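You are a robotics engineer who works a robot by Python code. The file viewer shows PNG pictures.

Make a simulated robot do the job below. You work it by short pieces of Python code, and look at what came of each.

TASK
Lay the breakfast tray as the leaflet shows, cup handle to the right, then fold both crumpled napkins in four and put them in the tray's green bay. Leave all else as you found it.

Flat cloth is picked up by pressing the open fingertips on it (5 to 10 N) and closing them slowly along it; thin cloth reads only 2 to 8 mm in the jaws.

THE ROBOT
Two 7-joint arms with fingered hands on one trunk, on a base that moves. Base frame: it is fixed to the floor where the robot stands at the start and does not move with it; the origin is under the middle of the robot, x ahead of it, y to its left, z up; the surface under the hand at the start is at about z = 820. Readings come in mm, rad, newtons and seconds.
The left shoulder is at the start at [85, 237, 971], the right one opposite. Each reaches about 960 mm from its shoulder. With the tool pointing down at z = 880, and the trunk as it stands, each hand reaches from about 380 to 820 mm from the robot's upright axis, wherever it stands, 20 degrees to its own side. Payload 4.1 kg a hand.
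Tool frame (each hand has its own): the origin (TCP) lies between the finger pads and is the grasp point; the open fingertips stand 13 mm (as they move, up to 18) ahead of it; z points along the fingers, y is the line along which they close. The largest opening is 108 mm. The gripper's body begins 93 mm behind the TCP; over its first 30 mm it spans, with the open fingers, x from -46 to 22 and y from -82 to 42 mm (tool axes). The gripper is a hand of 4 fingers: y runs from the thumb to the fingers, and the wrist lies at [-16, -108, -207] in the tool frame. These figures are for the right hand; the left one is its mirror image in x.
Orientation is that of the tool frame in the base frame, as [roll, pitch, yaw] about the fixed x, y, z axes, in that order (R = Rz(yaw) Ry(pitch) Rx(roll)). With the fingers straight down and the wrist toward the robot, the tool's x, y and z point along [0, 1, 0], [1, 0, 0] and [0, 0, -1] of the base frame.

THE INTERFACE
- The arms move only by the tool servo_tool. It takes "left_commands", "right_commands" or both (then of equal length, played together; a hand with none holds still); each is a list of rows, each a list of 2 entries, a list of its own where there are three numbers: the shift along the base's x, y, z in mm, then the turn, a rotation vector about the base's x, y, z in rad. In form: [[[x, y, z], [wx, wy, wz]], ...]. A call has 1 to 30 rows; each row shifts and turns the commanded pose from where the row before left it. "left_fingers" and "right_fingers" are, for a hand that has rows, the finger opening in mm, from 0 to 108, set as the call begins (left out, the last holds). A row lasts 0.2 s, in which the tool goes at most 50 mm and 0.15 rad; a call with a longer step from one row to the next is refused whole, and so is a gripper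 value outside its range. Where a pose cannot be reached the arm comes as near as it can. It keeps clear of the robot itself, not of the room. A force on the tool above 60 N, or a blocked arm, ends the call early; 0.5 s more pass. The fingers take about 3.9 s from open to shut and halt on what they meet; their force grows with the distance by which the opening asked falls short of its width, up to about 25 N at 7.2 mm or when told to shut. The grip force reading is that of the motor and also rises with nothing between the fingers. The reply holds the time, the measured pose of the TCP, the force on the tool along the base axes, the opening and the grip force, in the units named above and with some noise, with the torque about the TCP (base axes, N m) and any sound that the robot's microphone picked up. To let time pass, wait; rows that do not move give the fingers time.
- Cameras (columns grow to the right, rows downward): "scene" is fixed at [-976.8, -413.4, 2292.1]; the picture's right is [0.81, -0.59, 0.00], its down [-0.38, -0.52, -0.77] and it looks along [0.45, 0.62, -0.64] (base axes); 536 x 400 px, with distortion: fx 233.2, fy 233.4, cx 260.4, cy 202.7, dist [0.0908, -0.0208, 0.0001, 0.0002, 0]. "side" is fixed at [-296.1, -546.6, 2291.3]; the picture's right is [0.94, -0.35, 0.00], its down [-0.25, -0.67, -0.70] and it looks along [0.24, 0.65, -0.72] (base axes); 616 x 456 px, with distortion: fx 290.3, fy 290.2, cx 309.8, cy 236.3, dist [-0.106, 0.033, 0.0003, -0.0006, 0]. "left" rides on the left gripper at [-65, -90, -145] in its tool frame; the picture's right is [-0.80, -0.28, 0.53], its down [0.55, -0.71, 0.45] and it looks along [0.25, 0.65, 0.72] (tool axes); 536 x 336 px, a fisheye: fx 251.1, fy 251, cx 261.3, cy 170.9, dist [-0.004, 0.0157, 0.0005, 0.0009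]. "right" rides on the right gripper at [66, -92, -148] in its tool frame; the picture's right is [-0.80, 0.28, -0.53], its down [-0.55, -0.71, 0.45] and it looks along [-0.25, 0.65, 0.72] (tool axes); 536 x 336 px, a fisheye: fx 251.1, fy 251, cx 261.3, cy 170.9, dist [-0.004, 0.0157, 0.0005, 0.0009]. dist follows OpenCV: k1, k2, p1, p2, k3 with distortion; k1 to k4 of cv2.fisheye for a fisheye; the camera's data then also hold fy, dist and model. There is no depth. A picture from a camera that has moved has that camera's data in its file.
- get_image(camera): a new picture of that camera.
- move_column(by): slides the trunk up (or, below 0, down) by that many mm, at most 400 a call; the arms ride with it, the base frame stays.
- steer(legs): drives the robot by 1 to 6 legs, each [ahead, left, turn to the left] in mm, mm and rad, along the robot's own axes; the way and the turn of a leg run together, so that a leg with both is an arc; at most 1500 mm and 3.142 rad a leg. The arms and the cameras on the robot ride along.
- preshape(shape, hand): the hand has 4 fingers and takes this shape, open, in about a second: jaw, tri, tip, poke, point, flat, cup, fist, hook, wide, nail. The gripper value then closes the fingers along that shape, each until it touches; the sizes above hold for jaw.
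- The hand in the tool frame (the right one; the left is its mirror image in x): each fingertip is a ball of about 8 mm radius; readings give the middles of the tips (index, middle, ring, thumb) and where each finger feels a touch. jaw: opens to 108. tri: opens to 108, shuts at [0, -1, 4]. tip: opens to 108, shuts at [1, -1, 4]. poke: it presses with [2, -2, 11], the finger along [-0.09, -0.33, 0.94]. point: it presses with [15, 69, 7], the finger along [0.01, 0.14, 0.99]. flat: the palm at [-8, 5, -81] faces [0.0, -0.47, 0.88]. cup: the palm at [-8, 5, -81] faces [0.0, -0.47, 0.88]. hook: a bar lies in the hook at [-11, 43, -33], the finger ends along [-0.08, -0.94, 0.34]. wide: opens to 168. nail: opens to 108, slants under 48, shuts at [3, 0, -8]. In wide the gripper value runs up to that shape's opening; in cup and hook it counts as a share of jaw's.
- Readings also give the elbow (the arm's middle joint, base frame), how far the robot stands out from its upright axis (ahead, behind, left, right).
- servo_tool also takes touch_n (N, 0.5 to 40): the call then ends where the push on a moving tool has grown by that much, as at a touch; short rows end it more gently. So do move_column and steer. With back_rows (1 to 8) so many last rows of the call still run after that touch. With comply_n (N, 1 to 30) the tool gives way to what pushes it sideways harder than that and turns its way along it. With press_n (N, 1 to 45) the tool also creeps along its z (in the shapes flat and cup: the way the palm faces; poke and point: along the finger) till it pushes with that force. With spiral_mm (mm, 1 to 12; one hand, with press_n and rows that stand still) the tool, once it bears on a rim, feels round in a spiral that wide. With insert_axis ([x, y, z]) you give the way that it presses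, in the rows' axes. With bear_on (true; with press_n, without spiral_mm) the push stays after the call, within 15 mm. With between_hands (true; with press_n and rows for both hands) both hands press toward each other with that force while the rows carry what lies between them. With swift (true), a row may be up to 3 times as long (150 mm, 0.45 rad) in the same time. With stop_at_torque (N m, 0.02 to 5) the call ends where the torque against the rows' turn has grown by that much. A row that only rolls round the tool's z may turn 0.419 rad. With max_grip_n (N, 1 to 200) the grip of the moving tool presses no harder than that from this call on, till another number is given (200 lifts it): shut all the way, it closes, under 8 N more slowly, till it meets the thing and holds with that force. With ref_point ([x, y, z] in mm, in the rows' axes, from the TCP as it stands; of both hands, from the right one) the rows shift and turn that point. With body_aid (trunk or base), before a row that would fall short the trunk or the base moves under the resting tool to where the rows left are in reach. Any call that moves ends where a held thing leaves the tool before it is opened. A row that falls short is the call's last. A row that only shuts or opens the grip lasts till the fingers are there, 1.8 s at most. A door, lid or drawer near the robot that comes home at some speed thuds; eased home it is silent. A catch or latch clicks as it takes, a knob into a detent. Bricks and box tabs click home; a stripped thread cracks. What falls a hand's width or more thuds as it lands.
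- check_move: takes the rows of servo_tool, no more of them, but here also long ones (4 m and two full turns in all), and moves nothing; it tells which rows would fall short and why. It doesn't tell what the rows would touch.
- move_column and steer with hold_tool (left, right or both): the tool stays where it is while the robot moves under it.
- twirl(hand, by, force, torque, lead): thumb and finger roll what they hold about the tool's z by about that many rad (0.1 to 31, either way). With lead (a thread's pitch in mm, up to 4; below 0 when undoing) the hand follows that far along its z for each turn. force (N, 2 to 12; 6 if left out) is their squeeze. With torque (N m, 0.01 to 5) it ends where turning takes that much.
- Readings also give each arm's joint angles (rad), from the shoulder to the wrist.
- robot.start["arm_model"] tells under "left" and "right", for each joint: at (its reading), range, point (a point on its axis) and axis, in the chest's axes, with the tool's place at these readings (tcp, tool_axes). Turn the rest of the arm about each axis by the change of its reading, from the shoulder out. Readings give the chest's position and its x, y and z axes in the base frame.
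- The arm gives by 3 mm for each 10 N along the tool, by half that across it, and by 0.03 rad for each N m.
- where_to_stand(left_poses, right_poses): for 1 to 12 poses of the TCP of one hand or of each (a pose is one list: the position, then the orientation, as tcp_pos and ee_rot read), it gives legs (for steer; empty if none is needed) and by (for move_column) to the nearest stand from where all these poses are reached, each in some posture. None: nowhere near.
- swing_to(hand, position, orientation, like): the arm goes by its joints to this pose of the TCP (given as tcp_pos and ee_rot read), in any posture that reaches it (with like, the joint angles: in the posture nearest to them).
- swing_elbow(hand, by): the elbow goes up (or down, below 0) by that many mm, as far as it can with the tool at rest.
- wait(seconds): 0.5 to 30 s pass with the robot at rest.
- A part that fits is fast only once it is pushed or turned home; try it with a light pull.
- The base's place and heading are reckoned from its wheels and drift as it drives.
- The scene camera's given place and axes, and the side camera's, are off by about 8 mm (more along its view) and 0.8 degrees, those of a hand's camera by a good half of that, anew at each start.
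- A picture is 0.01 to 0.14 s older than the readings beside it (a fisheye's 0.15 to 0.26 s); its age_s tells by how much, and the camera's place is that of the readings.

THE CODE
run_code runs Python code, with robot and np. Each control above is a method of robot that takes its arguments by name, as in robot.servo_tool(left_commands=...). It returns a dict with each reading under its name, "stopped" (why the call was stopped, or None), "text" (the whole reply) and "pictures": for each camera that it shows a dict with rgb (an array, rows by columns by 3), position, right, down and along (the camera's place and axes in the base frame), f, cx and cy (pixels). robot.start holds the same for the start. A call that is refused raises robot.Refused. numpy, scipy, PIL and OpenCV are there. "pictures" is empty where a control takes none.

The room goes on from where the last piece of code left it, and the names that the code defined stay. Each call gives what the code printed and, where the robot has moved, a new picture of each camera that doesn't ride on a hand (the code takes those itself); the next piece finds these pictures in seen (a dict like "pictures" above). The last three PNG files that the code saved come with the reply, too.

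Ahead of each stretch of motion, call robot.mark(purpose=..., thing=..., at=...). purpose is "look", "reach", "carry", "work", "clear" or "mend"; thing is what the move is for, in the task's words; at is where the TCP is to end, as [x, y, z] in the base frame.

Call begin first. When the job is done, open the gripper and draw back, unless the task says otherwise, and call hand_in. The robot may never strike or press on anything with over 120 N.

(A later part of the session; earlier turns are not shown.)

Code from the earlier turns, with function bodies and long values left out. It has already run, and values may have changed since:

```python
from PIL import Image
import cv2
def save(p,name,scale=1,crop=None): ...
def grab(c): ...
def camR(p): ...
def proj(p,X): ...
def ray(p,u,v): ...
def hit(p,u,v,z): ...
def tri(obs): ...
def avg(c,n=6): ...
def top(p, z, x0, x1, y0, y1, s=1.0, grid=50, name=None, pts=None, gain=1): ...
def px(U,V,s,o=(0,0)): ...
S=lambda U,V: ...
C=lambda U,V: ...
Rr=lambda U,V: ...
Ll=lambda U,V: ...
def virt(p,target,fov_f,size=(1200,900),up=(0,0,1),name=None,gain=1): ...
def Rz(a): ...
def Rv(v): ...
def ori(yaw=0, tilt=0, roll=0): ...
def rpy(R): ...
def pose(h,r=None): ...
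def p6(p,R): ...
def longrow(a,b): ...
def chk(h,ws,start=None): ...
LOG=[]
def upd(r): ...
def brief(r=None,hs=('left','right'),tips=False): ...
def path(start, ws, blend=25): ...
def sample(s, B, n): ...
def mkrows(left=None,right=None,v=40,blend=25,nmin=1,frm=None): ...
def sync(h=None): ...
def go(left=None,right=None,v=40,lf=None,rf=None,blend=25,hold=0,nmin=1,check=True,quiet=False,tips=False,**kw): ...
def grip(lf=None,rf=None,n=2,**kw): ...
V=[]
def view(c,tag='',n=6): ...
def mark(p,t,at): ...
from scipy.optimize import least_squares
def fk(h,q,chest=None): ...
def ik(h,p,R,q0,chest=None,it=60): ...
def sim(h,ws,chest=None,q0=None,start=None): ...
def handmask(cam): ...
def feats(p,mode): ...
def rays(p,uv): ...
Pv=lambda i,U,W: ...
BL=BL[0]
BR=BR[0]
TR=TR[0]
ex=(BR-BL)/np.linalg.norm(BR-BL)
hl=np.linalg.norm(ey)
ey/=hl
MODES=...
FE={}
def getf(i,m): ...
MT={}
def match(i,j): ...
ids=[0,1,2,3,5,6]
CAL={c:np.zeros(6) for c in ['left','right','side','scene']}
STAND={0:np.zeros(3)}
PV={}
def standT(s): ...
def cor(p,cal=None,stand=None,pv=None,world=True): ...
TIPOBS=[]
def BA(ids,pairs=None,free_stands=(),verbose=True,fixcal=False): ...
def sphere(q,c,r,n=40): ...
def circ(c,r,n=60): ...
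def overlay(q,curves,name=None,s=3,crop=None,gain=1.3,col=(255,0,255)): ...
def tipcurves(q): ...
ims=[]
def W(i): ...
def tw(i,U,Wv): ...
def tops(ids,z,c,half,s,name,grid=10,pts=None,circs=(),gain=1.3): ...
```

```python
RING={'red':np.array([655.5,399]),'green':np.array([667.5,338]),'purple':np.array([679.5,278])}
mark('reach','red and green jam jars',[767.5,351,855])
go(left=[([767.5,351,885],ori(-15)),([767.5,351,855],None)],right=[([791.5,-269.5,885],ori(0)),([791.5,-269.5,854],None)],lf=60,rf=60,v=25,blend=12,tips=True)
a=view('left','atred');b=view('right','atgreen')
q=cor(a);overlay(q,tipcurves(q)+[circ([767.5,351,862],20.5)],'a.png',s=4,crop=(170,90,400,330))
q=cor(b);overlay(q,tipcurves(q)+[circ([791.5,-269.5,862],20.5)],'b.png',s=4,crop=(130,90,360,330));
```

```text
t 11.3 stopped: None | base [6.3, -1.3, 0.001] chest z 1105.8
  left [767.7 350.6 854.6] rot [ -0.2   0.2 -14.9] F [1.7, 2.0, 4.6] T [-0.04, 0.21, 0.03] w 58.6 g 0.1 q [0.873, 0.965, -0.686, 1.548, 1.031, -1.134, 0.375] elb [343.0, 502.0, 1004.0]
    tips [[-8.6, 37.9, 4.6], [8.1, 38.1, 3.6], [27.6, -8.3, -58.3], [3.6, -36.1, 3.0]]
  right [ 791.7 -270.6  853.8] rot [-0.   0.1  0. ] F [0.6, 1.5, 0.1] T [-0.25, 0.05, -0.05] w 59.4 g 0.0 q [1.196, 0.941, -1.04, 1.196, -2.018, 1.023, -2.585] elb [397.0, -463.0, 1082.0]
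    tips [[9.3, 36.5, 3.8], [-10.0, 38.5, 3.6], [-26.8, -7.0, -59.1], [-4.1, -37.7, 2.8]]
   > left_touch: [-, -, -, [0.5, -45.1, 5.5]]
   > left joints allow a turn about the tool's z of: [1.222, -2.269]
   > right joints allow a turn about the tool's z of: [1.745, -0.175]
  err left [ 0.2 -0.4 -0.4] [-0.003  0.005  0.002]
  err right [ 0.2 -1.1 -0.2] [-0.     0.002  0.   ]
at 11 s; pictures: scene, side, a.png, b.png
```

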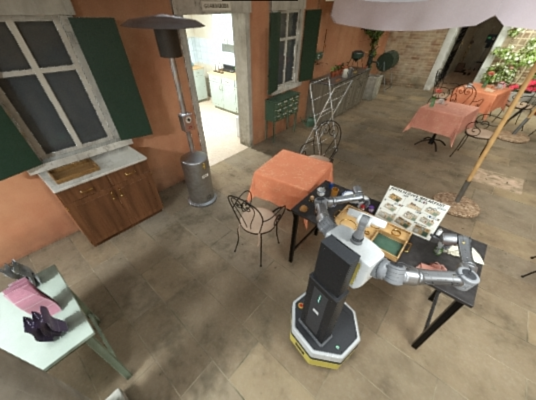

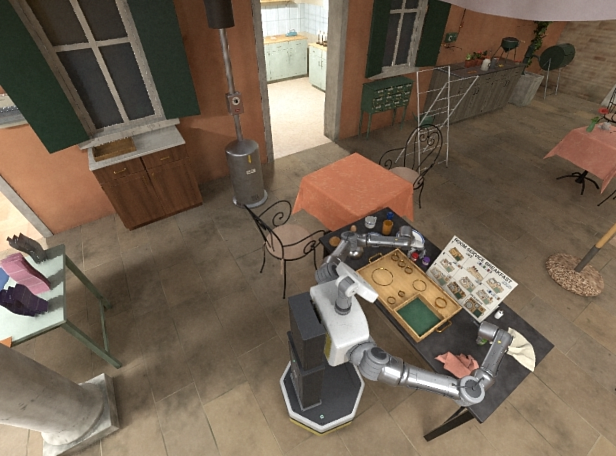

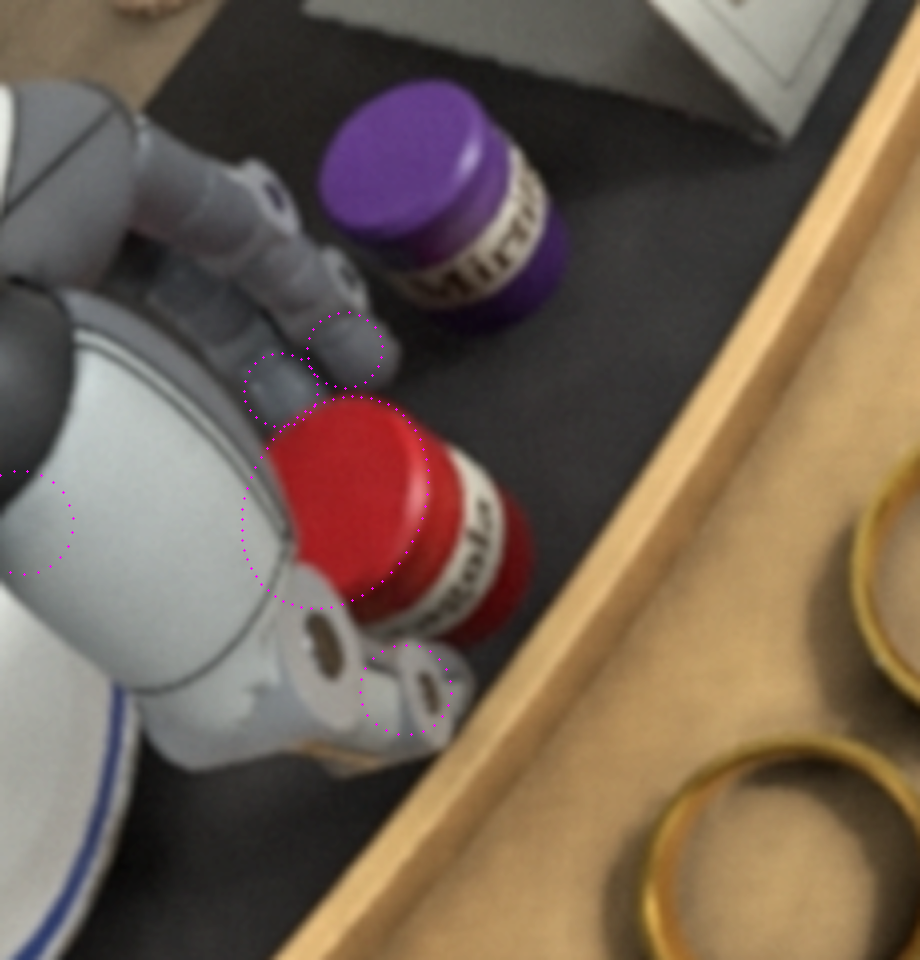

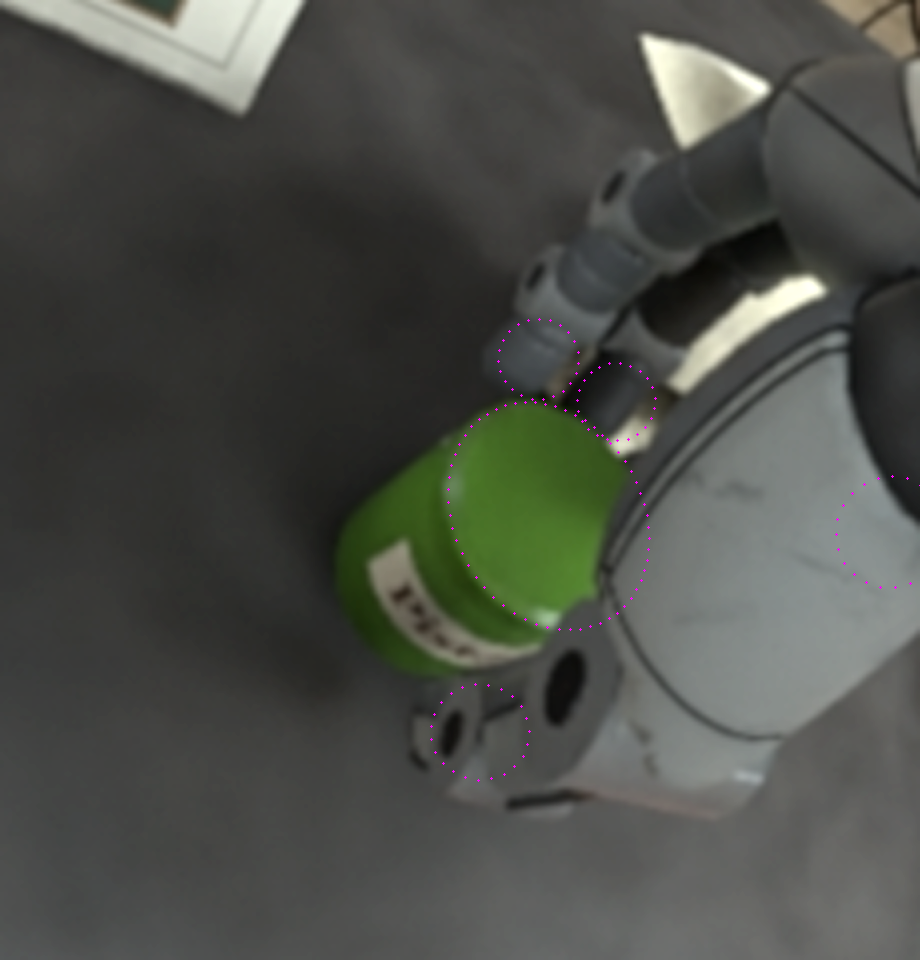

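```python
grip(lf=25,rf=25,n=2,max_grip_n=12)
a=view('left','gred');b=view('right','ggreen')
q=cor(a);overlay(q,tipcurves(q)+[circ([767.5,351,862],20.5)],'a.png',s=4,crop=(170,90,400,330))
q=cor(b);overlay(q,tipcurves(q)+[circ([791.5,-269.5,862],20.5)],'b.png',s=4,crop=(130,90,360,330));
```

```text
t 12.8 stopped: None | base [6.3, -1.3, 0.001] chest z 1105.8
  left [767.3 350.5 854.8] rot [ -0.2   0.1 -14.8] F [1.0, 2.1, 3.5] T [-0.16, 0.37, -0.05] w 35.9 g 11.9 q [0.873, 0.967, -0.686, 1.55, 1.03, -1.134, 0.379] elb [342.0, 502.0, 1004.0]
    tips [[-8.5, 24.7, 3.7], [9.0, 26.3, 3.8], [26.9, -6.9, -66.1], [2.2, -25.9, 2.9]]
  right [ 791.8 -269.8  854.1] rot [-0.  0.  0.] F [0.5, 1.3, 0.4] T [-0.24, 0.0, -0.07] w 34.9 g 12.2 q [1.197, 0.939, -1.04, 1.196, -2.018, 1.023, -2.583] elb [397.0, -463.0, 1082.0]
    tips [[10.1, 24.9, 4.3], [-11.0, 25.4, 3.7], [-26.7, -7.2, -66.2], [-1.9, -26.1, 3.3]]
   > left_mean force: [0.68, 2.12, 3.83]
   > left_touch: [[-7.3, 20.1, 3.7], [8.1, 20.7, 4.1], -, [2.5, -19.4, 2.5]]
   > right_mean force: [0.38, 1.29, 0.18]
   > right_touch: [[8.2, 20.1, 3.5], [-7.8, 20.1, 3.5], -, [-2.8, -19.8, 2.6]]
   > left joints allow a turn about the tool's z of: [1.222, -2.269]
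   > right joints allow a turn about the tool's z of: [1.745, -0.175]
at 13 s; pictures: scene, side, a.png, b.png
```

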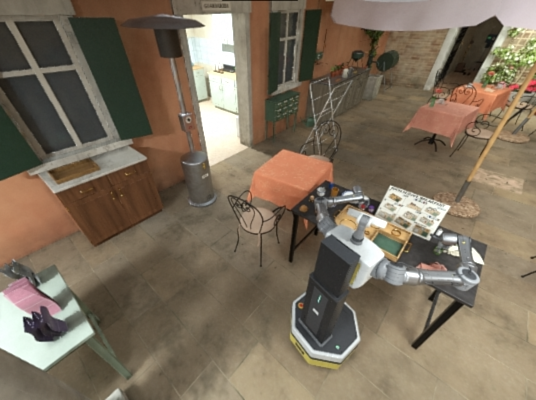

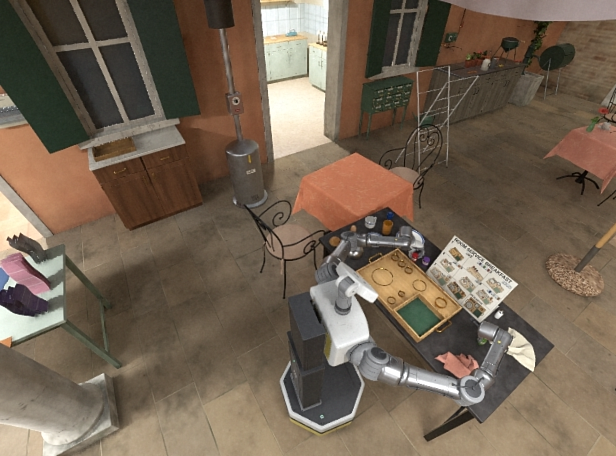

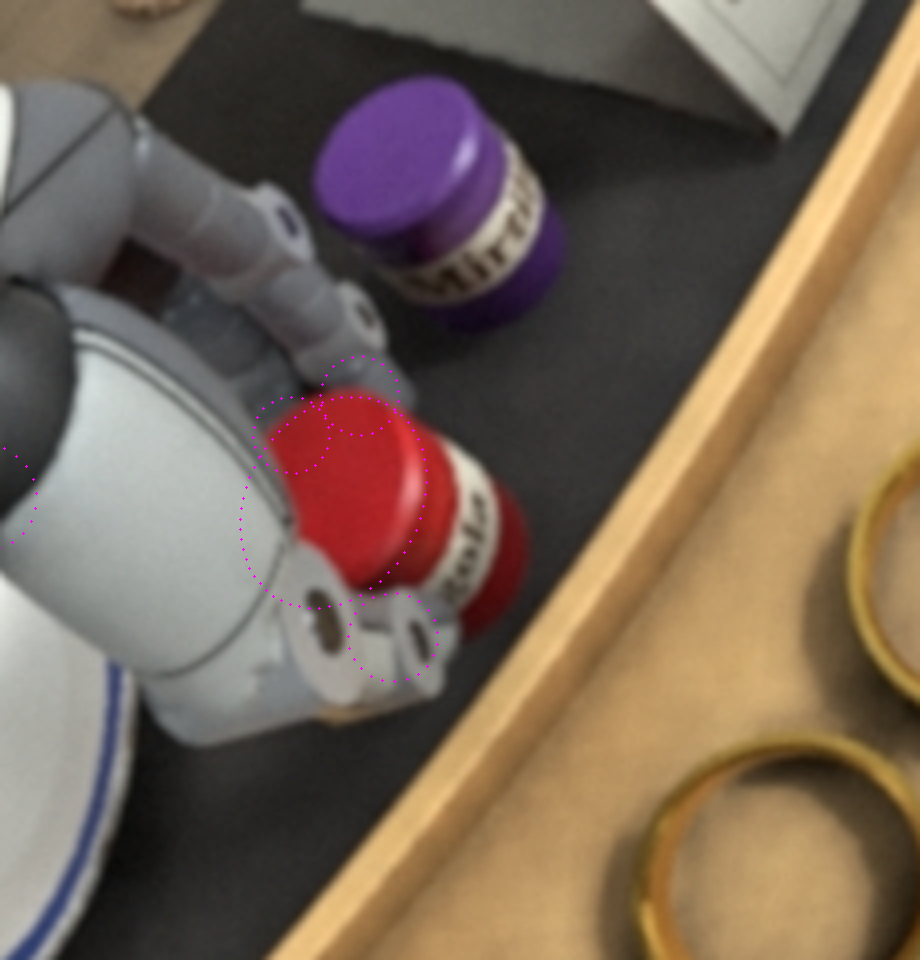

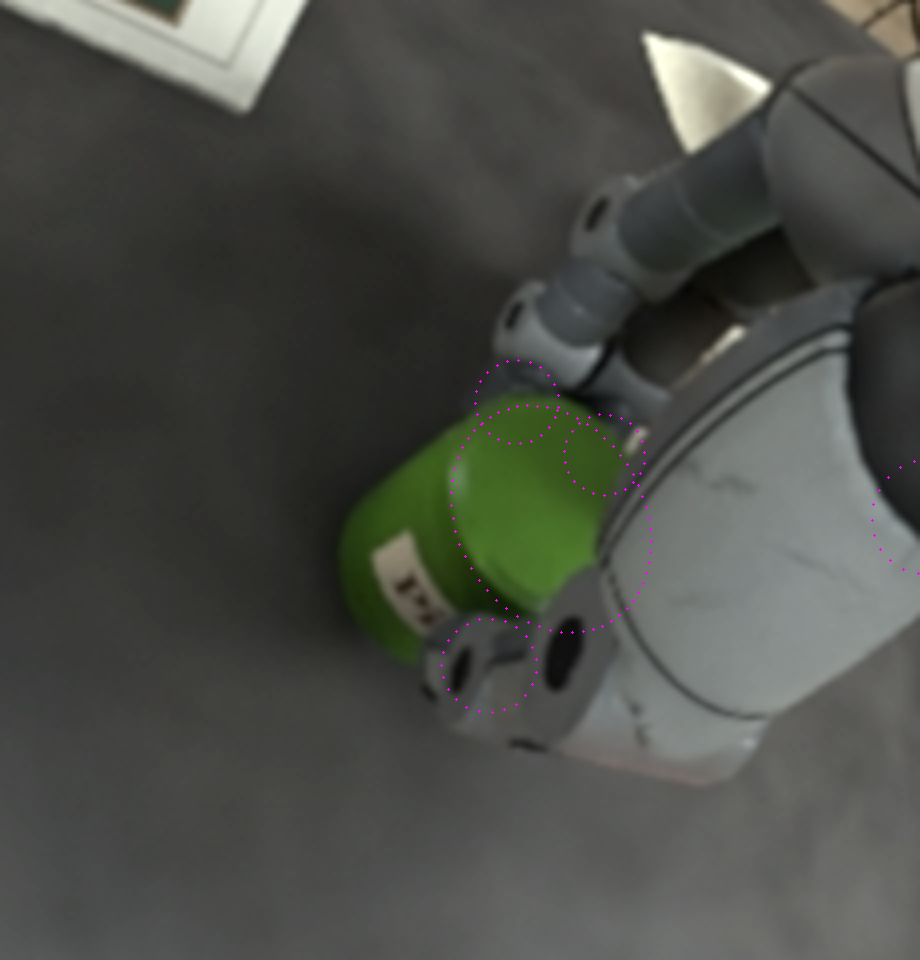

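```python
mark('carry','red jam jar',[655,399,864])
go(left=[([767.5,351,925],None),([654.5,399,925],None),([654.5,399,893],None)],right=[([791.5,-269.5,935],None),([660,-130,960],ori(0))],v=35,tips=True)
a=view('left','redover');b=view('right','greenwait')
q=cor(a);t,R=a['tcp']
overlay(q,[circ(t+[1,0,7],20.5),circ(t+[1,0,-44],20.5)]+[circ(np.r_[r,836],24.5) for r in RING.values()],'a.png',s=2.5)
save(b,'b.png',2.5);c=view('side');top(cor(c),812,250,1150,-650,950,0.95,100,'c.png',gain=1.2);
```

```text
t 15.3 stopped: None | base [6.3, -1.3, 0.001] chest z 1104.9
  left [653.6 399.2 893.4] rot [ -0.2   0.1 -14.8] F [0.8, 1.6, 2.1] T [-0.07, 0.24, 0.05] w 34.9 g 12.8 q [0.639, 1.272, -0.529, 1.948, 1.136, -1.14, 0.49] elb [241.0, 581.0, 1040.0]
    tips [[-8.5, 24.7, 3.7], [9.9, 26.1, 4.0], [26.6, -3.1, -71.1], [2.2, -25.9, 2.9]]
  right [ 660.3 -129.9  960.3] rot [-0.1 -0.1  0. ] F [-1.8, 1.1, -1.2] T [-0.18, -0.4, -0.01] w 34.0 g 11.6 q [1.384, 0.953, -1.033, 1.737, -2.068, 1.428, -2.079] elb [409.0, -449.0, 1143.0]
    tips [[10.1, 24.9, 4.3], [-9.8, 25.4, 3.9], [-26.9, -5.8, -70.7], [-1.9, -26.1, 3.3]]
   > left_touch: [[-8.1, 19.0, 4.7], [7.8, 20.4, 3.6], -, [1.9, -19.6, 2.7]]
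   > right_touch: [[7.4, 19.6, 3.8], [-7.1, 20.0, 4.2], -, [-1.9, -20.6, 2.9]]
   > left joints allow a turn about the tool's z of: [3.316, -2.443]
   > right joints allow a turn about the tool's z of: [5.76, -0.698]
  err left [-0.9  0.2  0.4] [-0.003  0.003  0.003]
  err right [0.3 0.1 0.3] [-0.002 -0.002  0.   ]
at 15 s; pictures: scene, side, a.png, b.png, c.png
```

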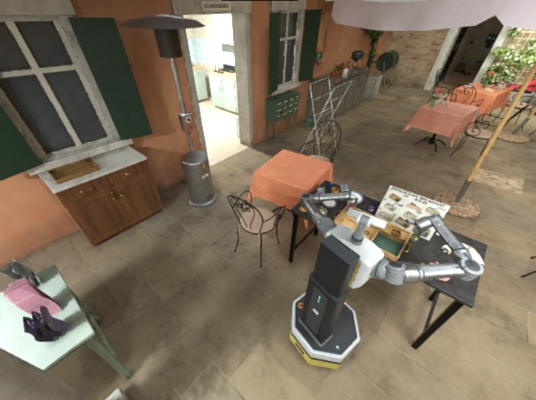

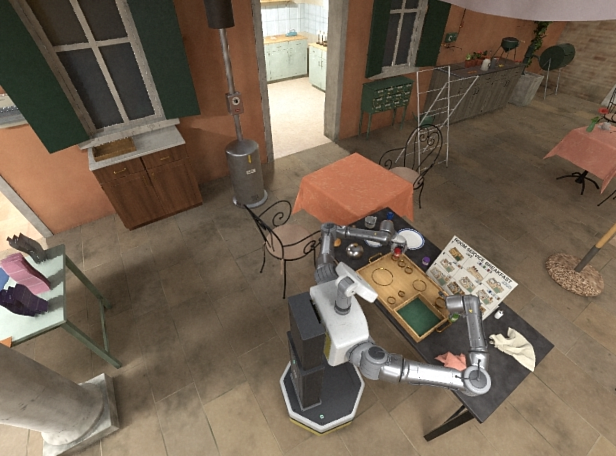

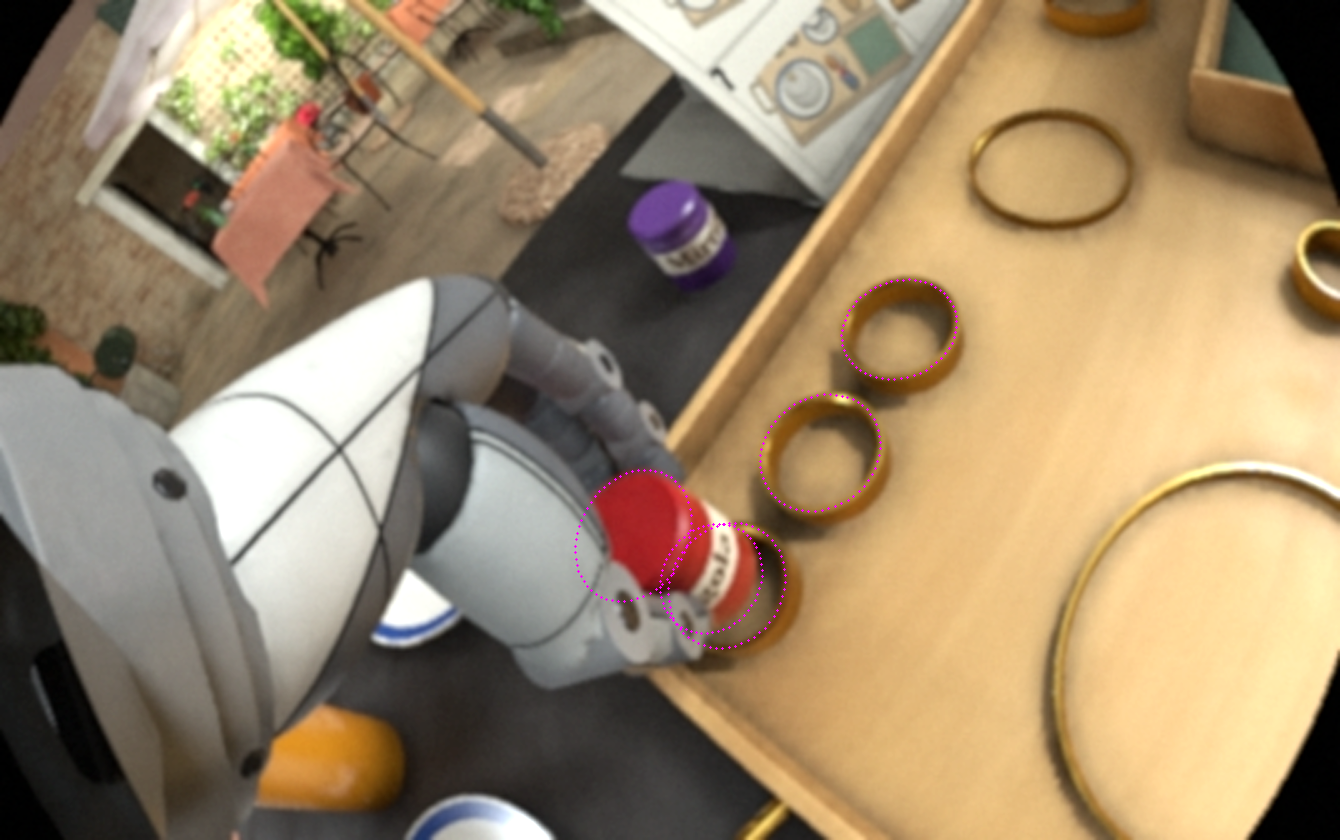

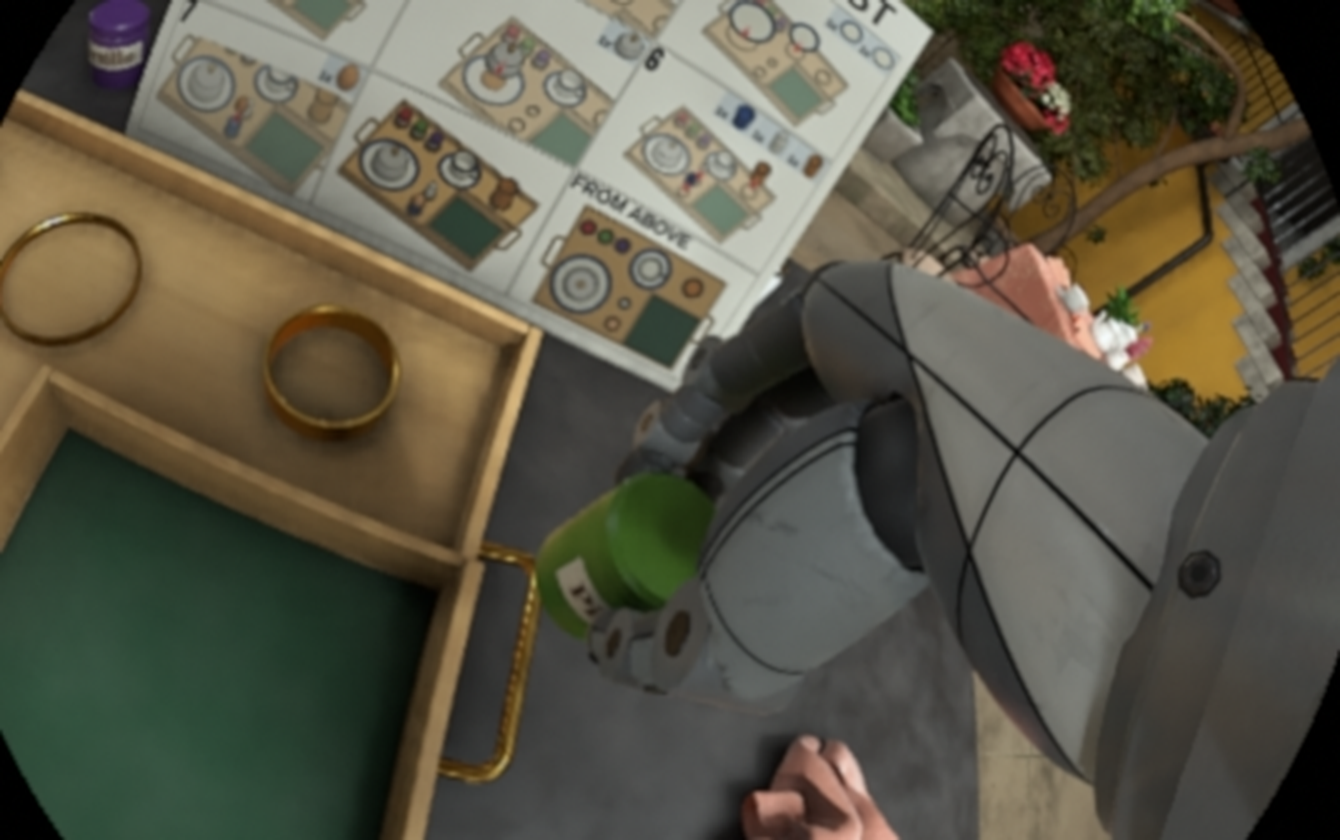

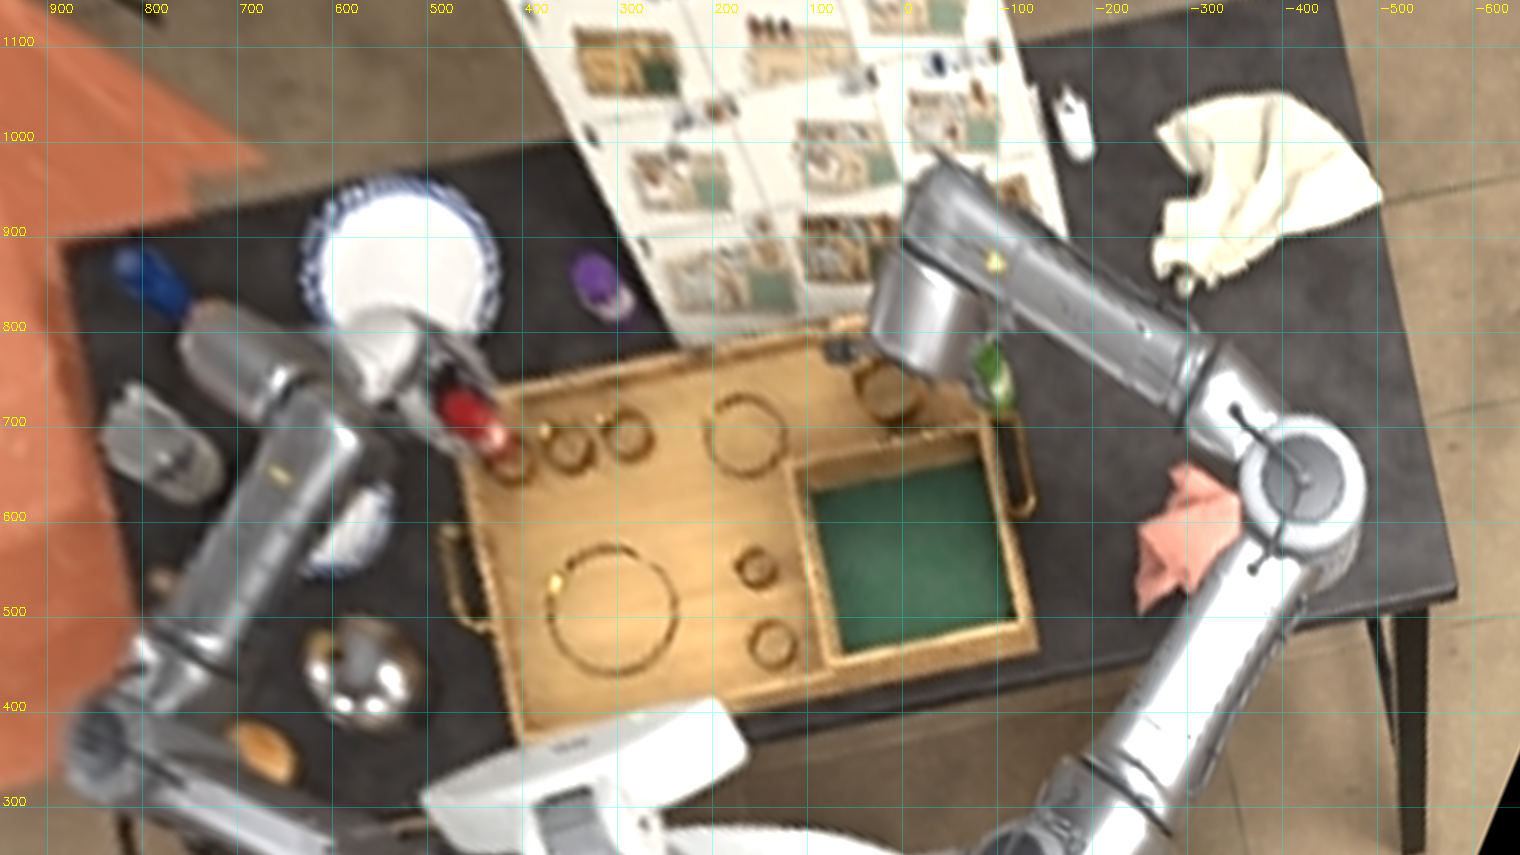

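```python
go(left=[([655.3,399,861],None)],v=8,touch_n=6,tips=True)
a=view('left','reddown');q=cor(a);t,R=a['tcp']
overlay(q,[circ(np.r_[r,836],24.5) for r in RING.values()],'a.png',s=4,crop=(170,90,400,330));
```

```text
t 17.0 stopped: stopped in row 6 (left hand): the force on the tool changed by as much as was asked; the commanded pose now lies on the row's line, as far along as the tool got | base [6.3, -1.3, 0.001] chest z 1104.8
  left [653.9 398.4 876.5] rot [ -0.2   0.1 -14.8] F [-1.8, 1.5, 2.5] T [-0.18, 0.12, -0.01] w 36.1 g 12.0 q [0.616, 1.255, -0.539, 1.939, 1.105, -1.119, 0.489] elb [240.0, 580.0, 1031.0]
    tips [[-9.3, 24.1, 3.8], [10.1, 24.7, 4.4], [26.6, -3.1, -71.1], [2.2, -25.9, 2.9]]
   > left_touch: [[-8.9, 18.5, 4.2], [6.4, 19.7, 4.3], -, [2.0, -20.3, 3.0]]
   > right_touch: [[7.8, 20.1, 3.6], [-6.5, 19.8, 3.8], -, [-2.3, -20.3, 3.3]]
   > left joints allow a turn about the tool's z of: [3.316, -2.443]
   > stopped in row 6 (left hand): the force on the tool changed by as much as was asked; the commanded pose now lies on the row's line, as far along as the tool got
  err left [-1.4 -0.6 15.5] [-0.003  0.003  0.003]
at 17 s; pictures: scene, side, a.png
```

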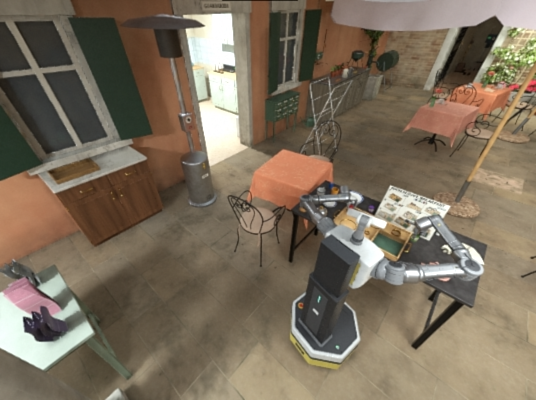

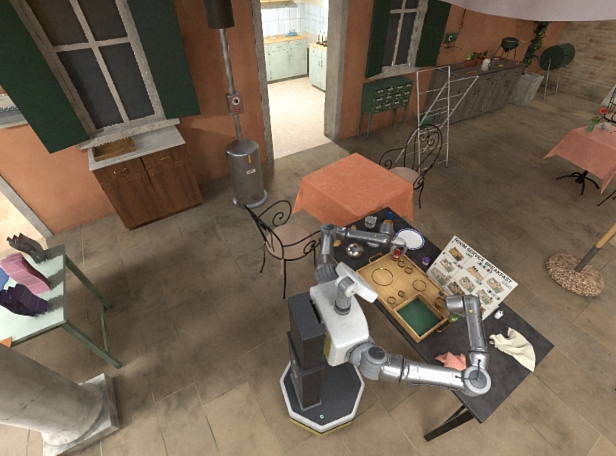

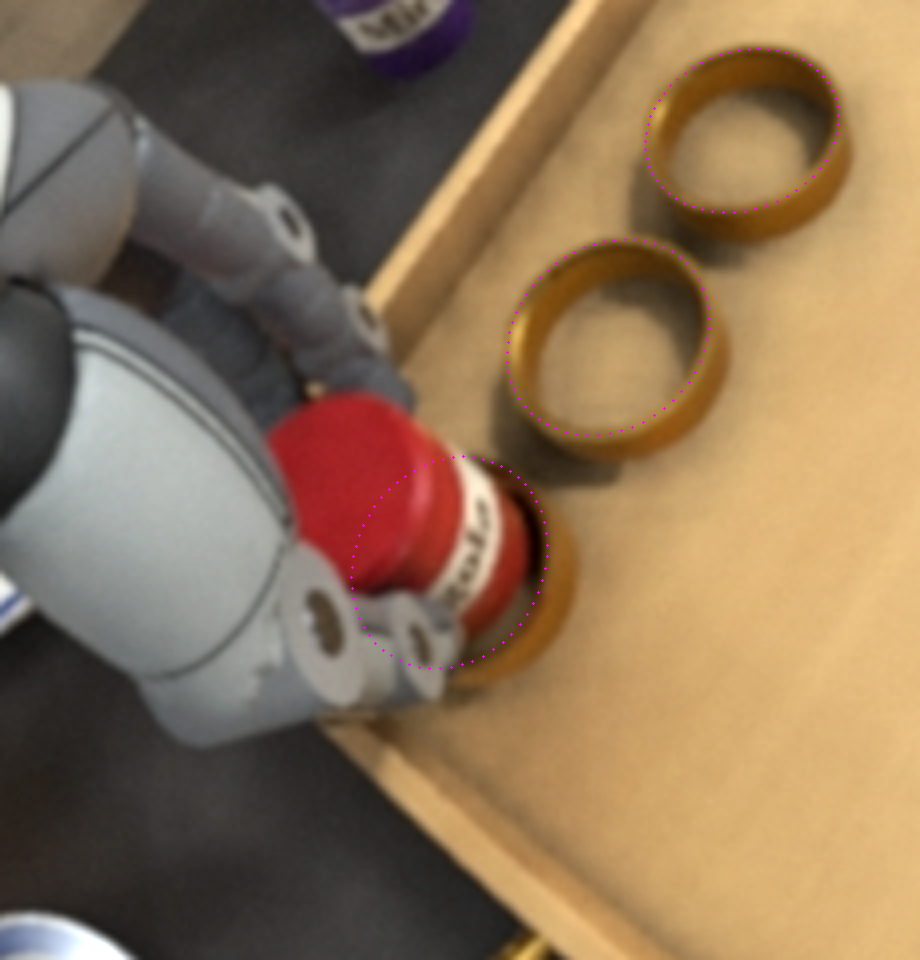

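```python
print([(p['id'],p['cam'],p['tag']) for p in V])
# mask the held jar
_hm=handmask
def handmask(cam):
    m=_hm(cam);cv2.circle(m,(275,215) if cam=='left' else (248,218),42,0,-1);return m
BA([0,1,2,3,5,6,7,8,9,12,13,15])
q=W(15);t,R=V[15]['tcp']
overlay(q,[circ(t+[1,0,7],20.5),circ(t+[1,0,-44],20.5),circ(np.r_[RING['red'],836],25),circ(np.r_[RING['red'],820],25)],'a.png',s=8,crop=(225,175,335,275),gain=1.6)
tops([0,2,12,15],836,(660,380),60,6,'b.png',10,circs=[(*r,25) for r in RING.values()])
```

```text
[(0, 'left', 'start'), (1, 'right', 'start'), (2, 'left', 'in1'), (3, 'right', 'in1'), (4, 'side', ''), (5, 'left', 'overred'), (6, 'right', 'overgreen'), (7, 'side', ''), (8, 'left', 'atred'), (9, 'right', 'atgreen'), (10, 'left', 'gred'), (11, 'right', 'ggreen'), (12, 'left', 'redover'), (13, 'right', 'greenwait'), (14, 'side', ''), (15, 'left', 'reddown')]
left [  1.6   0.6 -11.   -4.2   9.7  11.5] sd [1.6 1.4 2.  2.  2.2 2. ]
right [ 1.2  1.4  5.8 -5.7 -3.   3.2] sd [1.7 1.6 2.  2.2 2.1 2.2]
side [ 5.   0.6  8.1 -5.7 -2.6 -2.5] sd [4.6 4.3 5.3 2.6 2.6 2.1]
0 [-0.2 -0.3 -0.1  0.2 -0.  -0.4]
1 [-0.4  0.3  0.1 -0.2  0.3  0.2]
2 [ 0.3  0.2 -1.2  0.   0.4 -0.7]
3 [ 0.5 -0.4 -0.6 -0.9  1.4  0. ]
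5 [ 0.1 -0.1  0.6 -1.   1.8 -0.9]
6 [ 0.3 -0.3  0.6  1.9  0.9 -0.5]
8 [ 0.  -0.1  0.4 -0.4 -1.7  1.3]
9 [ 0.   0.1 -0.   0.2 -0.6 -0.1]
12 [ 0.1 -0.1  0.2  0.9  0.4 -0. ]
13 [-0.3  0.3 -0.2 -0.9 -2.   0. ]
15 [-0.5  0.5  0.2 -0.5 -0.1 -0.2]
[(0, 1, 0.11), (0, 2, 0.12), (0, 3, 0.08), (0, 5, 0.16), (0, 7, 0.13), (0, 8, 0.16), (0, 12, 0.18), (0, 13, 0.11), (0, 15, 0.18), (1, 2, 0.08), (1, 3, 0.09), (1, 5, 0.19), (1, 6, 0.15), (1, 7, 0.08), (1, 8, 0.25), (1, 9, 0.13), (1, 12, 0.16), (1, 13, 0.1), (1, 15, 0.14), (2, 3, 0.08), (2, 5, 0.16), (2, 7, 0.06), (2, 8, 0.22), (2, 12, 0.17), (2, 13, 0.07), (2, 15, 0.15), (3, 5, 0.15), (3, 6, 0.14), (3, 7, 0.07), (3, 8, 0.19), (3, 9, 0.13), (3, 12, 0.14), (3, 13, 0.07), (3, 15, 0.09), (5, 8, 0.15), (5, 12, 0.14), (5, 13, 0.17), (5, 15, 0.12), (6, 7, 0.12), (6, 9, 0.12), (6, 13, 0.15), (7, 12, 1.88), (7, 13, 0.09), (7, 15, 1.93), (8, 12, 0.19), (8, 13, 0.1), (8, 15, 0.16), (9, 13, 0.14), (12, 13, 0.12), (12, 15, 0.13), (13, 15, 0.12)]
at 17 s; pictures: a.png, b.png
```

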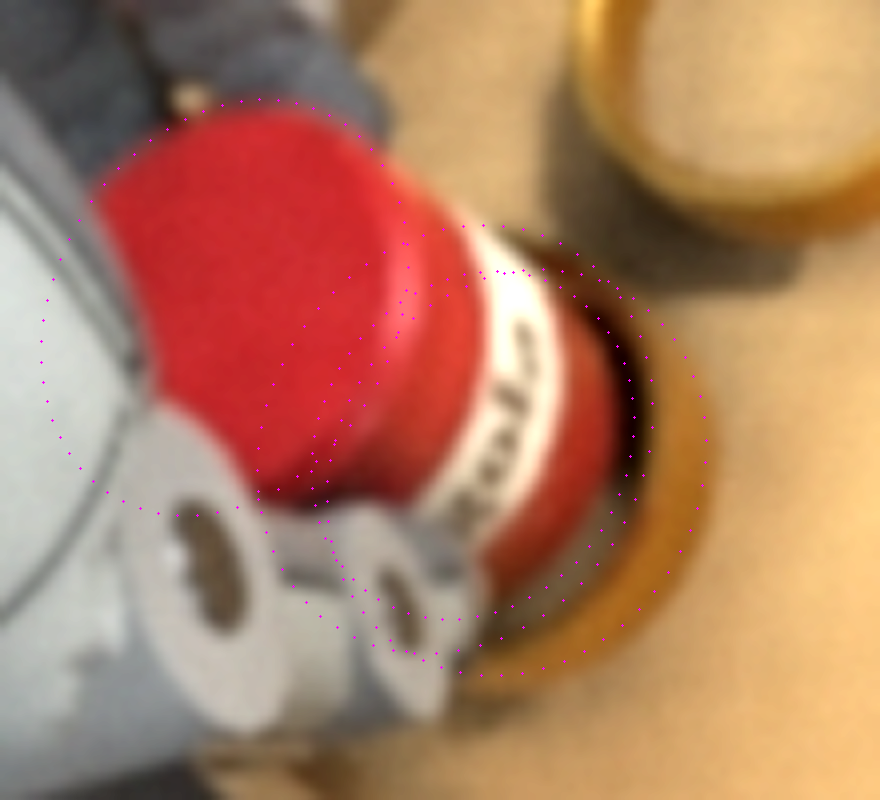

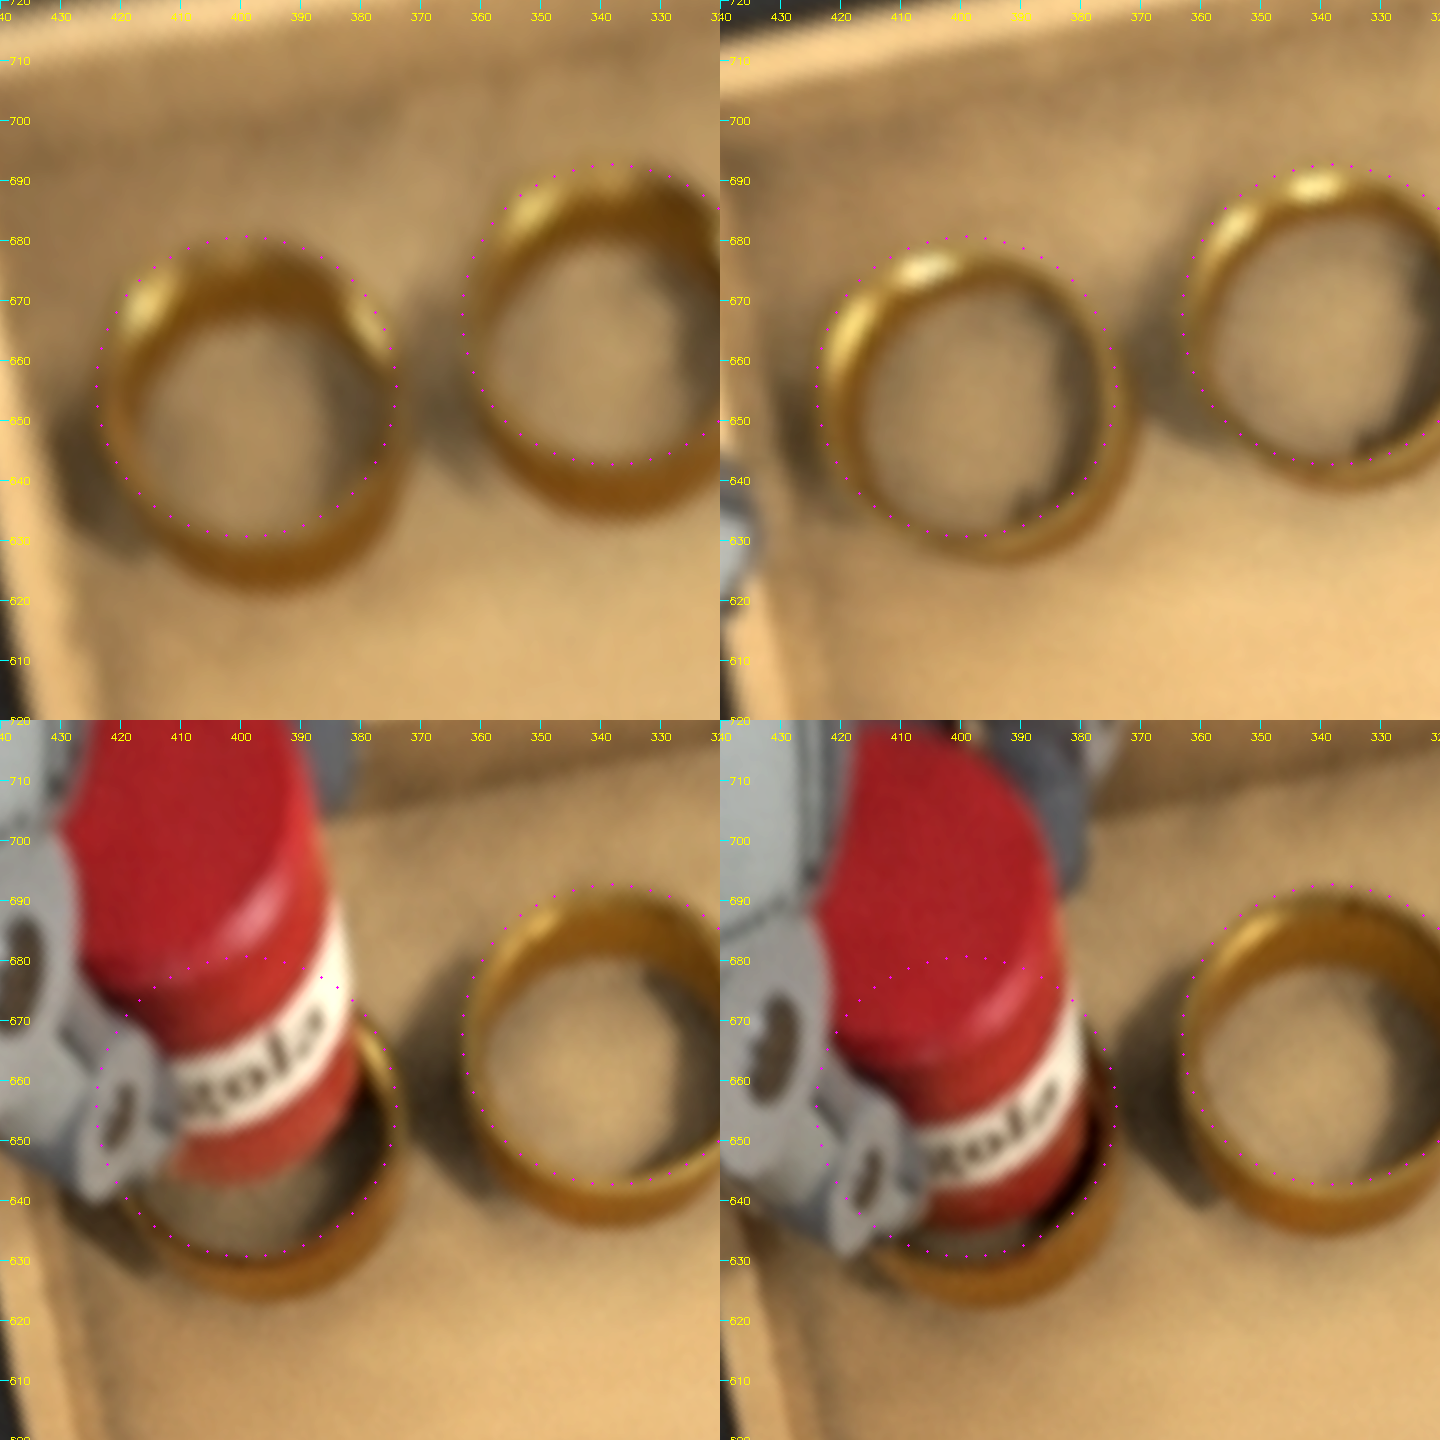

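```python
RING={'red':np.array([653.3,398]),'green':np.array([665.5,337.3]),'purple':np.array([677.7,276.6])}
go(left=[([651.6,397.8,877],None),([651.8,397.8,861],None)],v=5,blend=2,touch_n=6,tips=True)
a=view('left','reddown2');q=cor(a);t,R=a['tcp']
overlay(q,[circ(np.r_[r,836],24.5) for r in RING.values()],'a.png',s=4,crop=(170,90,400,330));
```

```text
t 18.4 stopped: stopped in row 4 (left hand): the force on the tool changed by as much as was asked; the commanded pose now lies on the row's line, as far along as the tool got | base [6.3, -1.3, 0.001] chest z 1104.9
  left [651.8 398.3 873.6] rot [ -0.2   0.1 -14.8] F [1.7, 1.4, -0.4] T [-0.11, 0.34, -0.13] w 36.1 g 12.3 q [0.606, 1.255, -0.539, 1.946, 1.1, -1.114, 0.494] elb [238.0, 580.0, 1029.0]
    tips [[-9.3, 24.1, 3.8], [9.8, 26.6, 4.0], [26.6, -3.1, -71.1], [2.2, -25.9, 2.9]]
   > left_touch: [[-8.2, 19.5, 4.2], [6.3, 20.2, 4.2], -, [2.1, -20.4, 2.4]]
   > right_touch: [[8.3, 20.5, 3.7], [-6.5, 20.0, 4.0], -, [-1.6, -20.2, 2.8]]
   > left joints allow a turn about the tool's z of: [3.316, -2.443]
   > stopped in row 4 (left hand): the force on the tool changed by as much as was asked; the commanded pose now lies on the row's line, as far along as the tool got
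  err left [ 0.   0.5 12.6] [-0.  0.  0.]
at 18 s; pictures: scene, side, a.png
```

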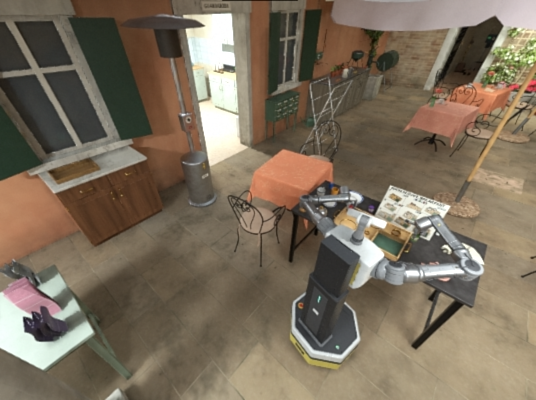

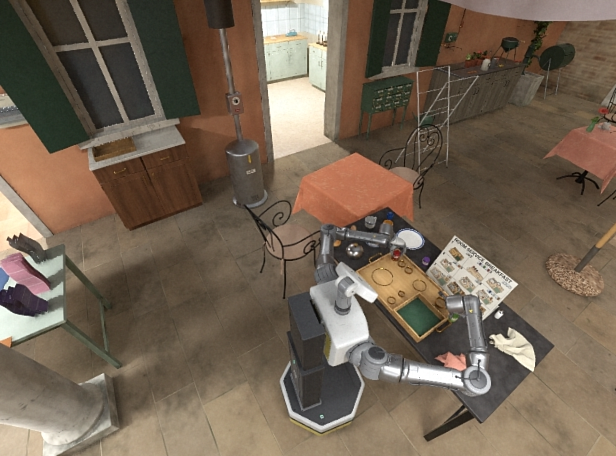

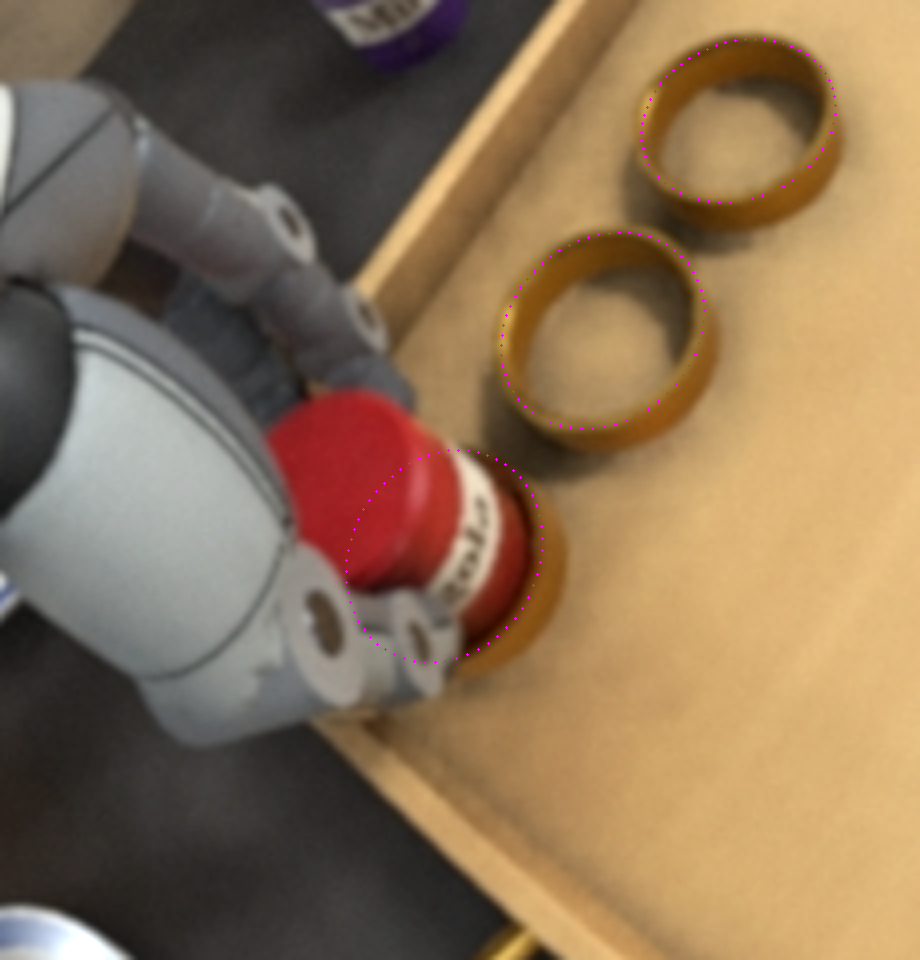

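```python
print('leaf BL',tri([tw(2,1003,336),tw(5,1042,481),tw(12,824,207)]),'BR',tri([tw(3,637,419),tw(6,401,391),tw(13,672,391)]))
print('stand corner',tri([tw(0,727,143),tw(2,840,187),tw(5,828,238),tw(12,622,175)]))
print('bay floor corner',tri([tw(1,285,372),tw(3,55,350),tw(13,69,428)]))
tops([0,2,5,8,12,1],811,(819,295),45,5.4,'b.png',10,circs=[(818,295,20.5)],gain=2)
tops([0,2,5,8,12,1],862,(819,295),45,5.4,'a.png',10,circs=[(818,295,20.5)],gain=2)
print(LOG[-1]['text'])
```

```text
leaf BL (array([780.31615574, 227.21348399, 813.68477259]), [array([-0.9, -0.2]), array([-0.8, -0.2]), array([ 1.5, -0.4])]) BR (array([ 890.64460186, -180.84935058,  787.79376797]), [array([-1.1,  0.2]), array([-0.2, -2.8]), array([1. , 1.7])])
stand corner (array([970.03060806, 268.27468912, 811.88158464]), [array([0.3, 0.1]), array([-0.1,  0. ]), array([ 0.2, -0. ]), array([-0.4, -0.1])])
bay floor corner (array([624.99676059,  92.47715093, 820.65595318]), [array([-0.2, -0.3]), array([-0.5,  0.2]), array([0.7, 0. ])])
time: 18.4
left_tcp_pos: [651.8, 398.3, 873.6]
left_ee_rot: [-3.14, 0.004, 1.312]
left_force: [1.7, 1.4, -0.4]
left_torque: [-0.11, 0.34, -0.13]
left_width: 36.1
left_finger_force: 12.3
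left_shape: tri
left_fingertips: [[-9.3, 24.1, 3.8], [9.8, 26.6, 4.0], [26.6, -3.1, -71.1], [2.2, -25.9, 2.9]]
left_touch: [[-8.2, 19.5, 4.2], [6.3, 20.2, 4.2], -, [2.1, -20.4, 2.4]]
left_joint angles: [0.606, 1.255, -0.539, 1.946, 1.1, -1.114, 0.494]
left_elbow: [238.0, 580.0, 1029.0]
right_tcp_pos: [659.5, -129.8, 960.4]
right_ee_rot: [-3.142, 0.0, 1.571]
right_force: [-1.5, 1.0, -1.5]
right_torque: [-0.19, -0.29, 0.06]
right_width: 34.6
right_finger_force: 11.5
right_shape: tri
right_fingertips: [[10.1, 24.9, 4.3], [-9.8, 25.4, 3.9], [-26.9, -5.8, -70.7], [-1.9, -26.1, 3.3]]
right_touch: [[8.3, 20.5, 3.7], [-6.5, 20.0, 4.0], -, [-1.6, -20.2, 2.8]]
right_joint angles: [1.384, 0.953, -1.033, 1.738, -2.066, 1.428, -2.079]
right_elbow: [409.0, -449.0, 1143.0]
left joints allow a turn about the tool's z of: [3.316, -2.443]
trunk travel left (down, up): [-612.0, 328.0]
robot x, y, heading: [6.3, -1.3, 0.001]
stands out: [720.0, 290.0, 660.0, 520.0]
chest position: [4.6, 1.0, 1104.9]
chest axes: [[1.0, 0.0, -0.0041], [0.0, 1.0, -0.0009], [0.0041, 0.0009, 1.0]]
stopped in row 4 (left hand): the force on the tool changed by as much as was asked; the commanded pose now lies on the row's line, as far along as the tool got
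at 18 s; pictures: b.png, a.png
```

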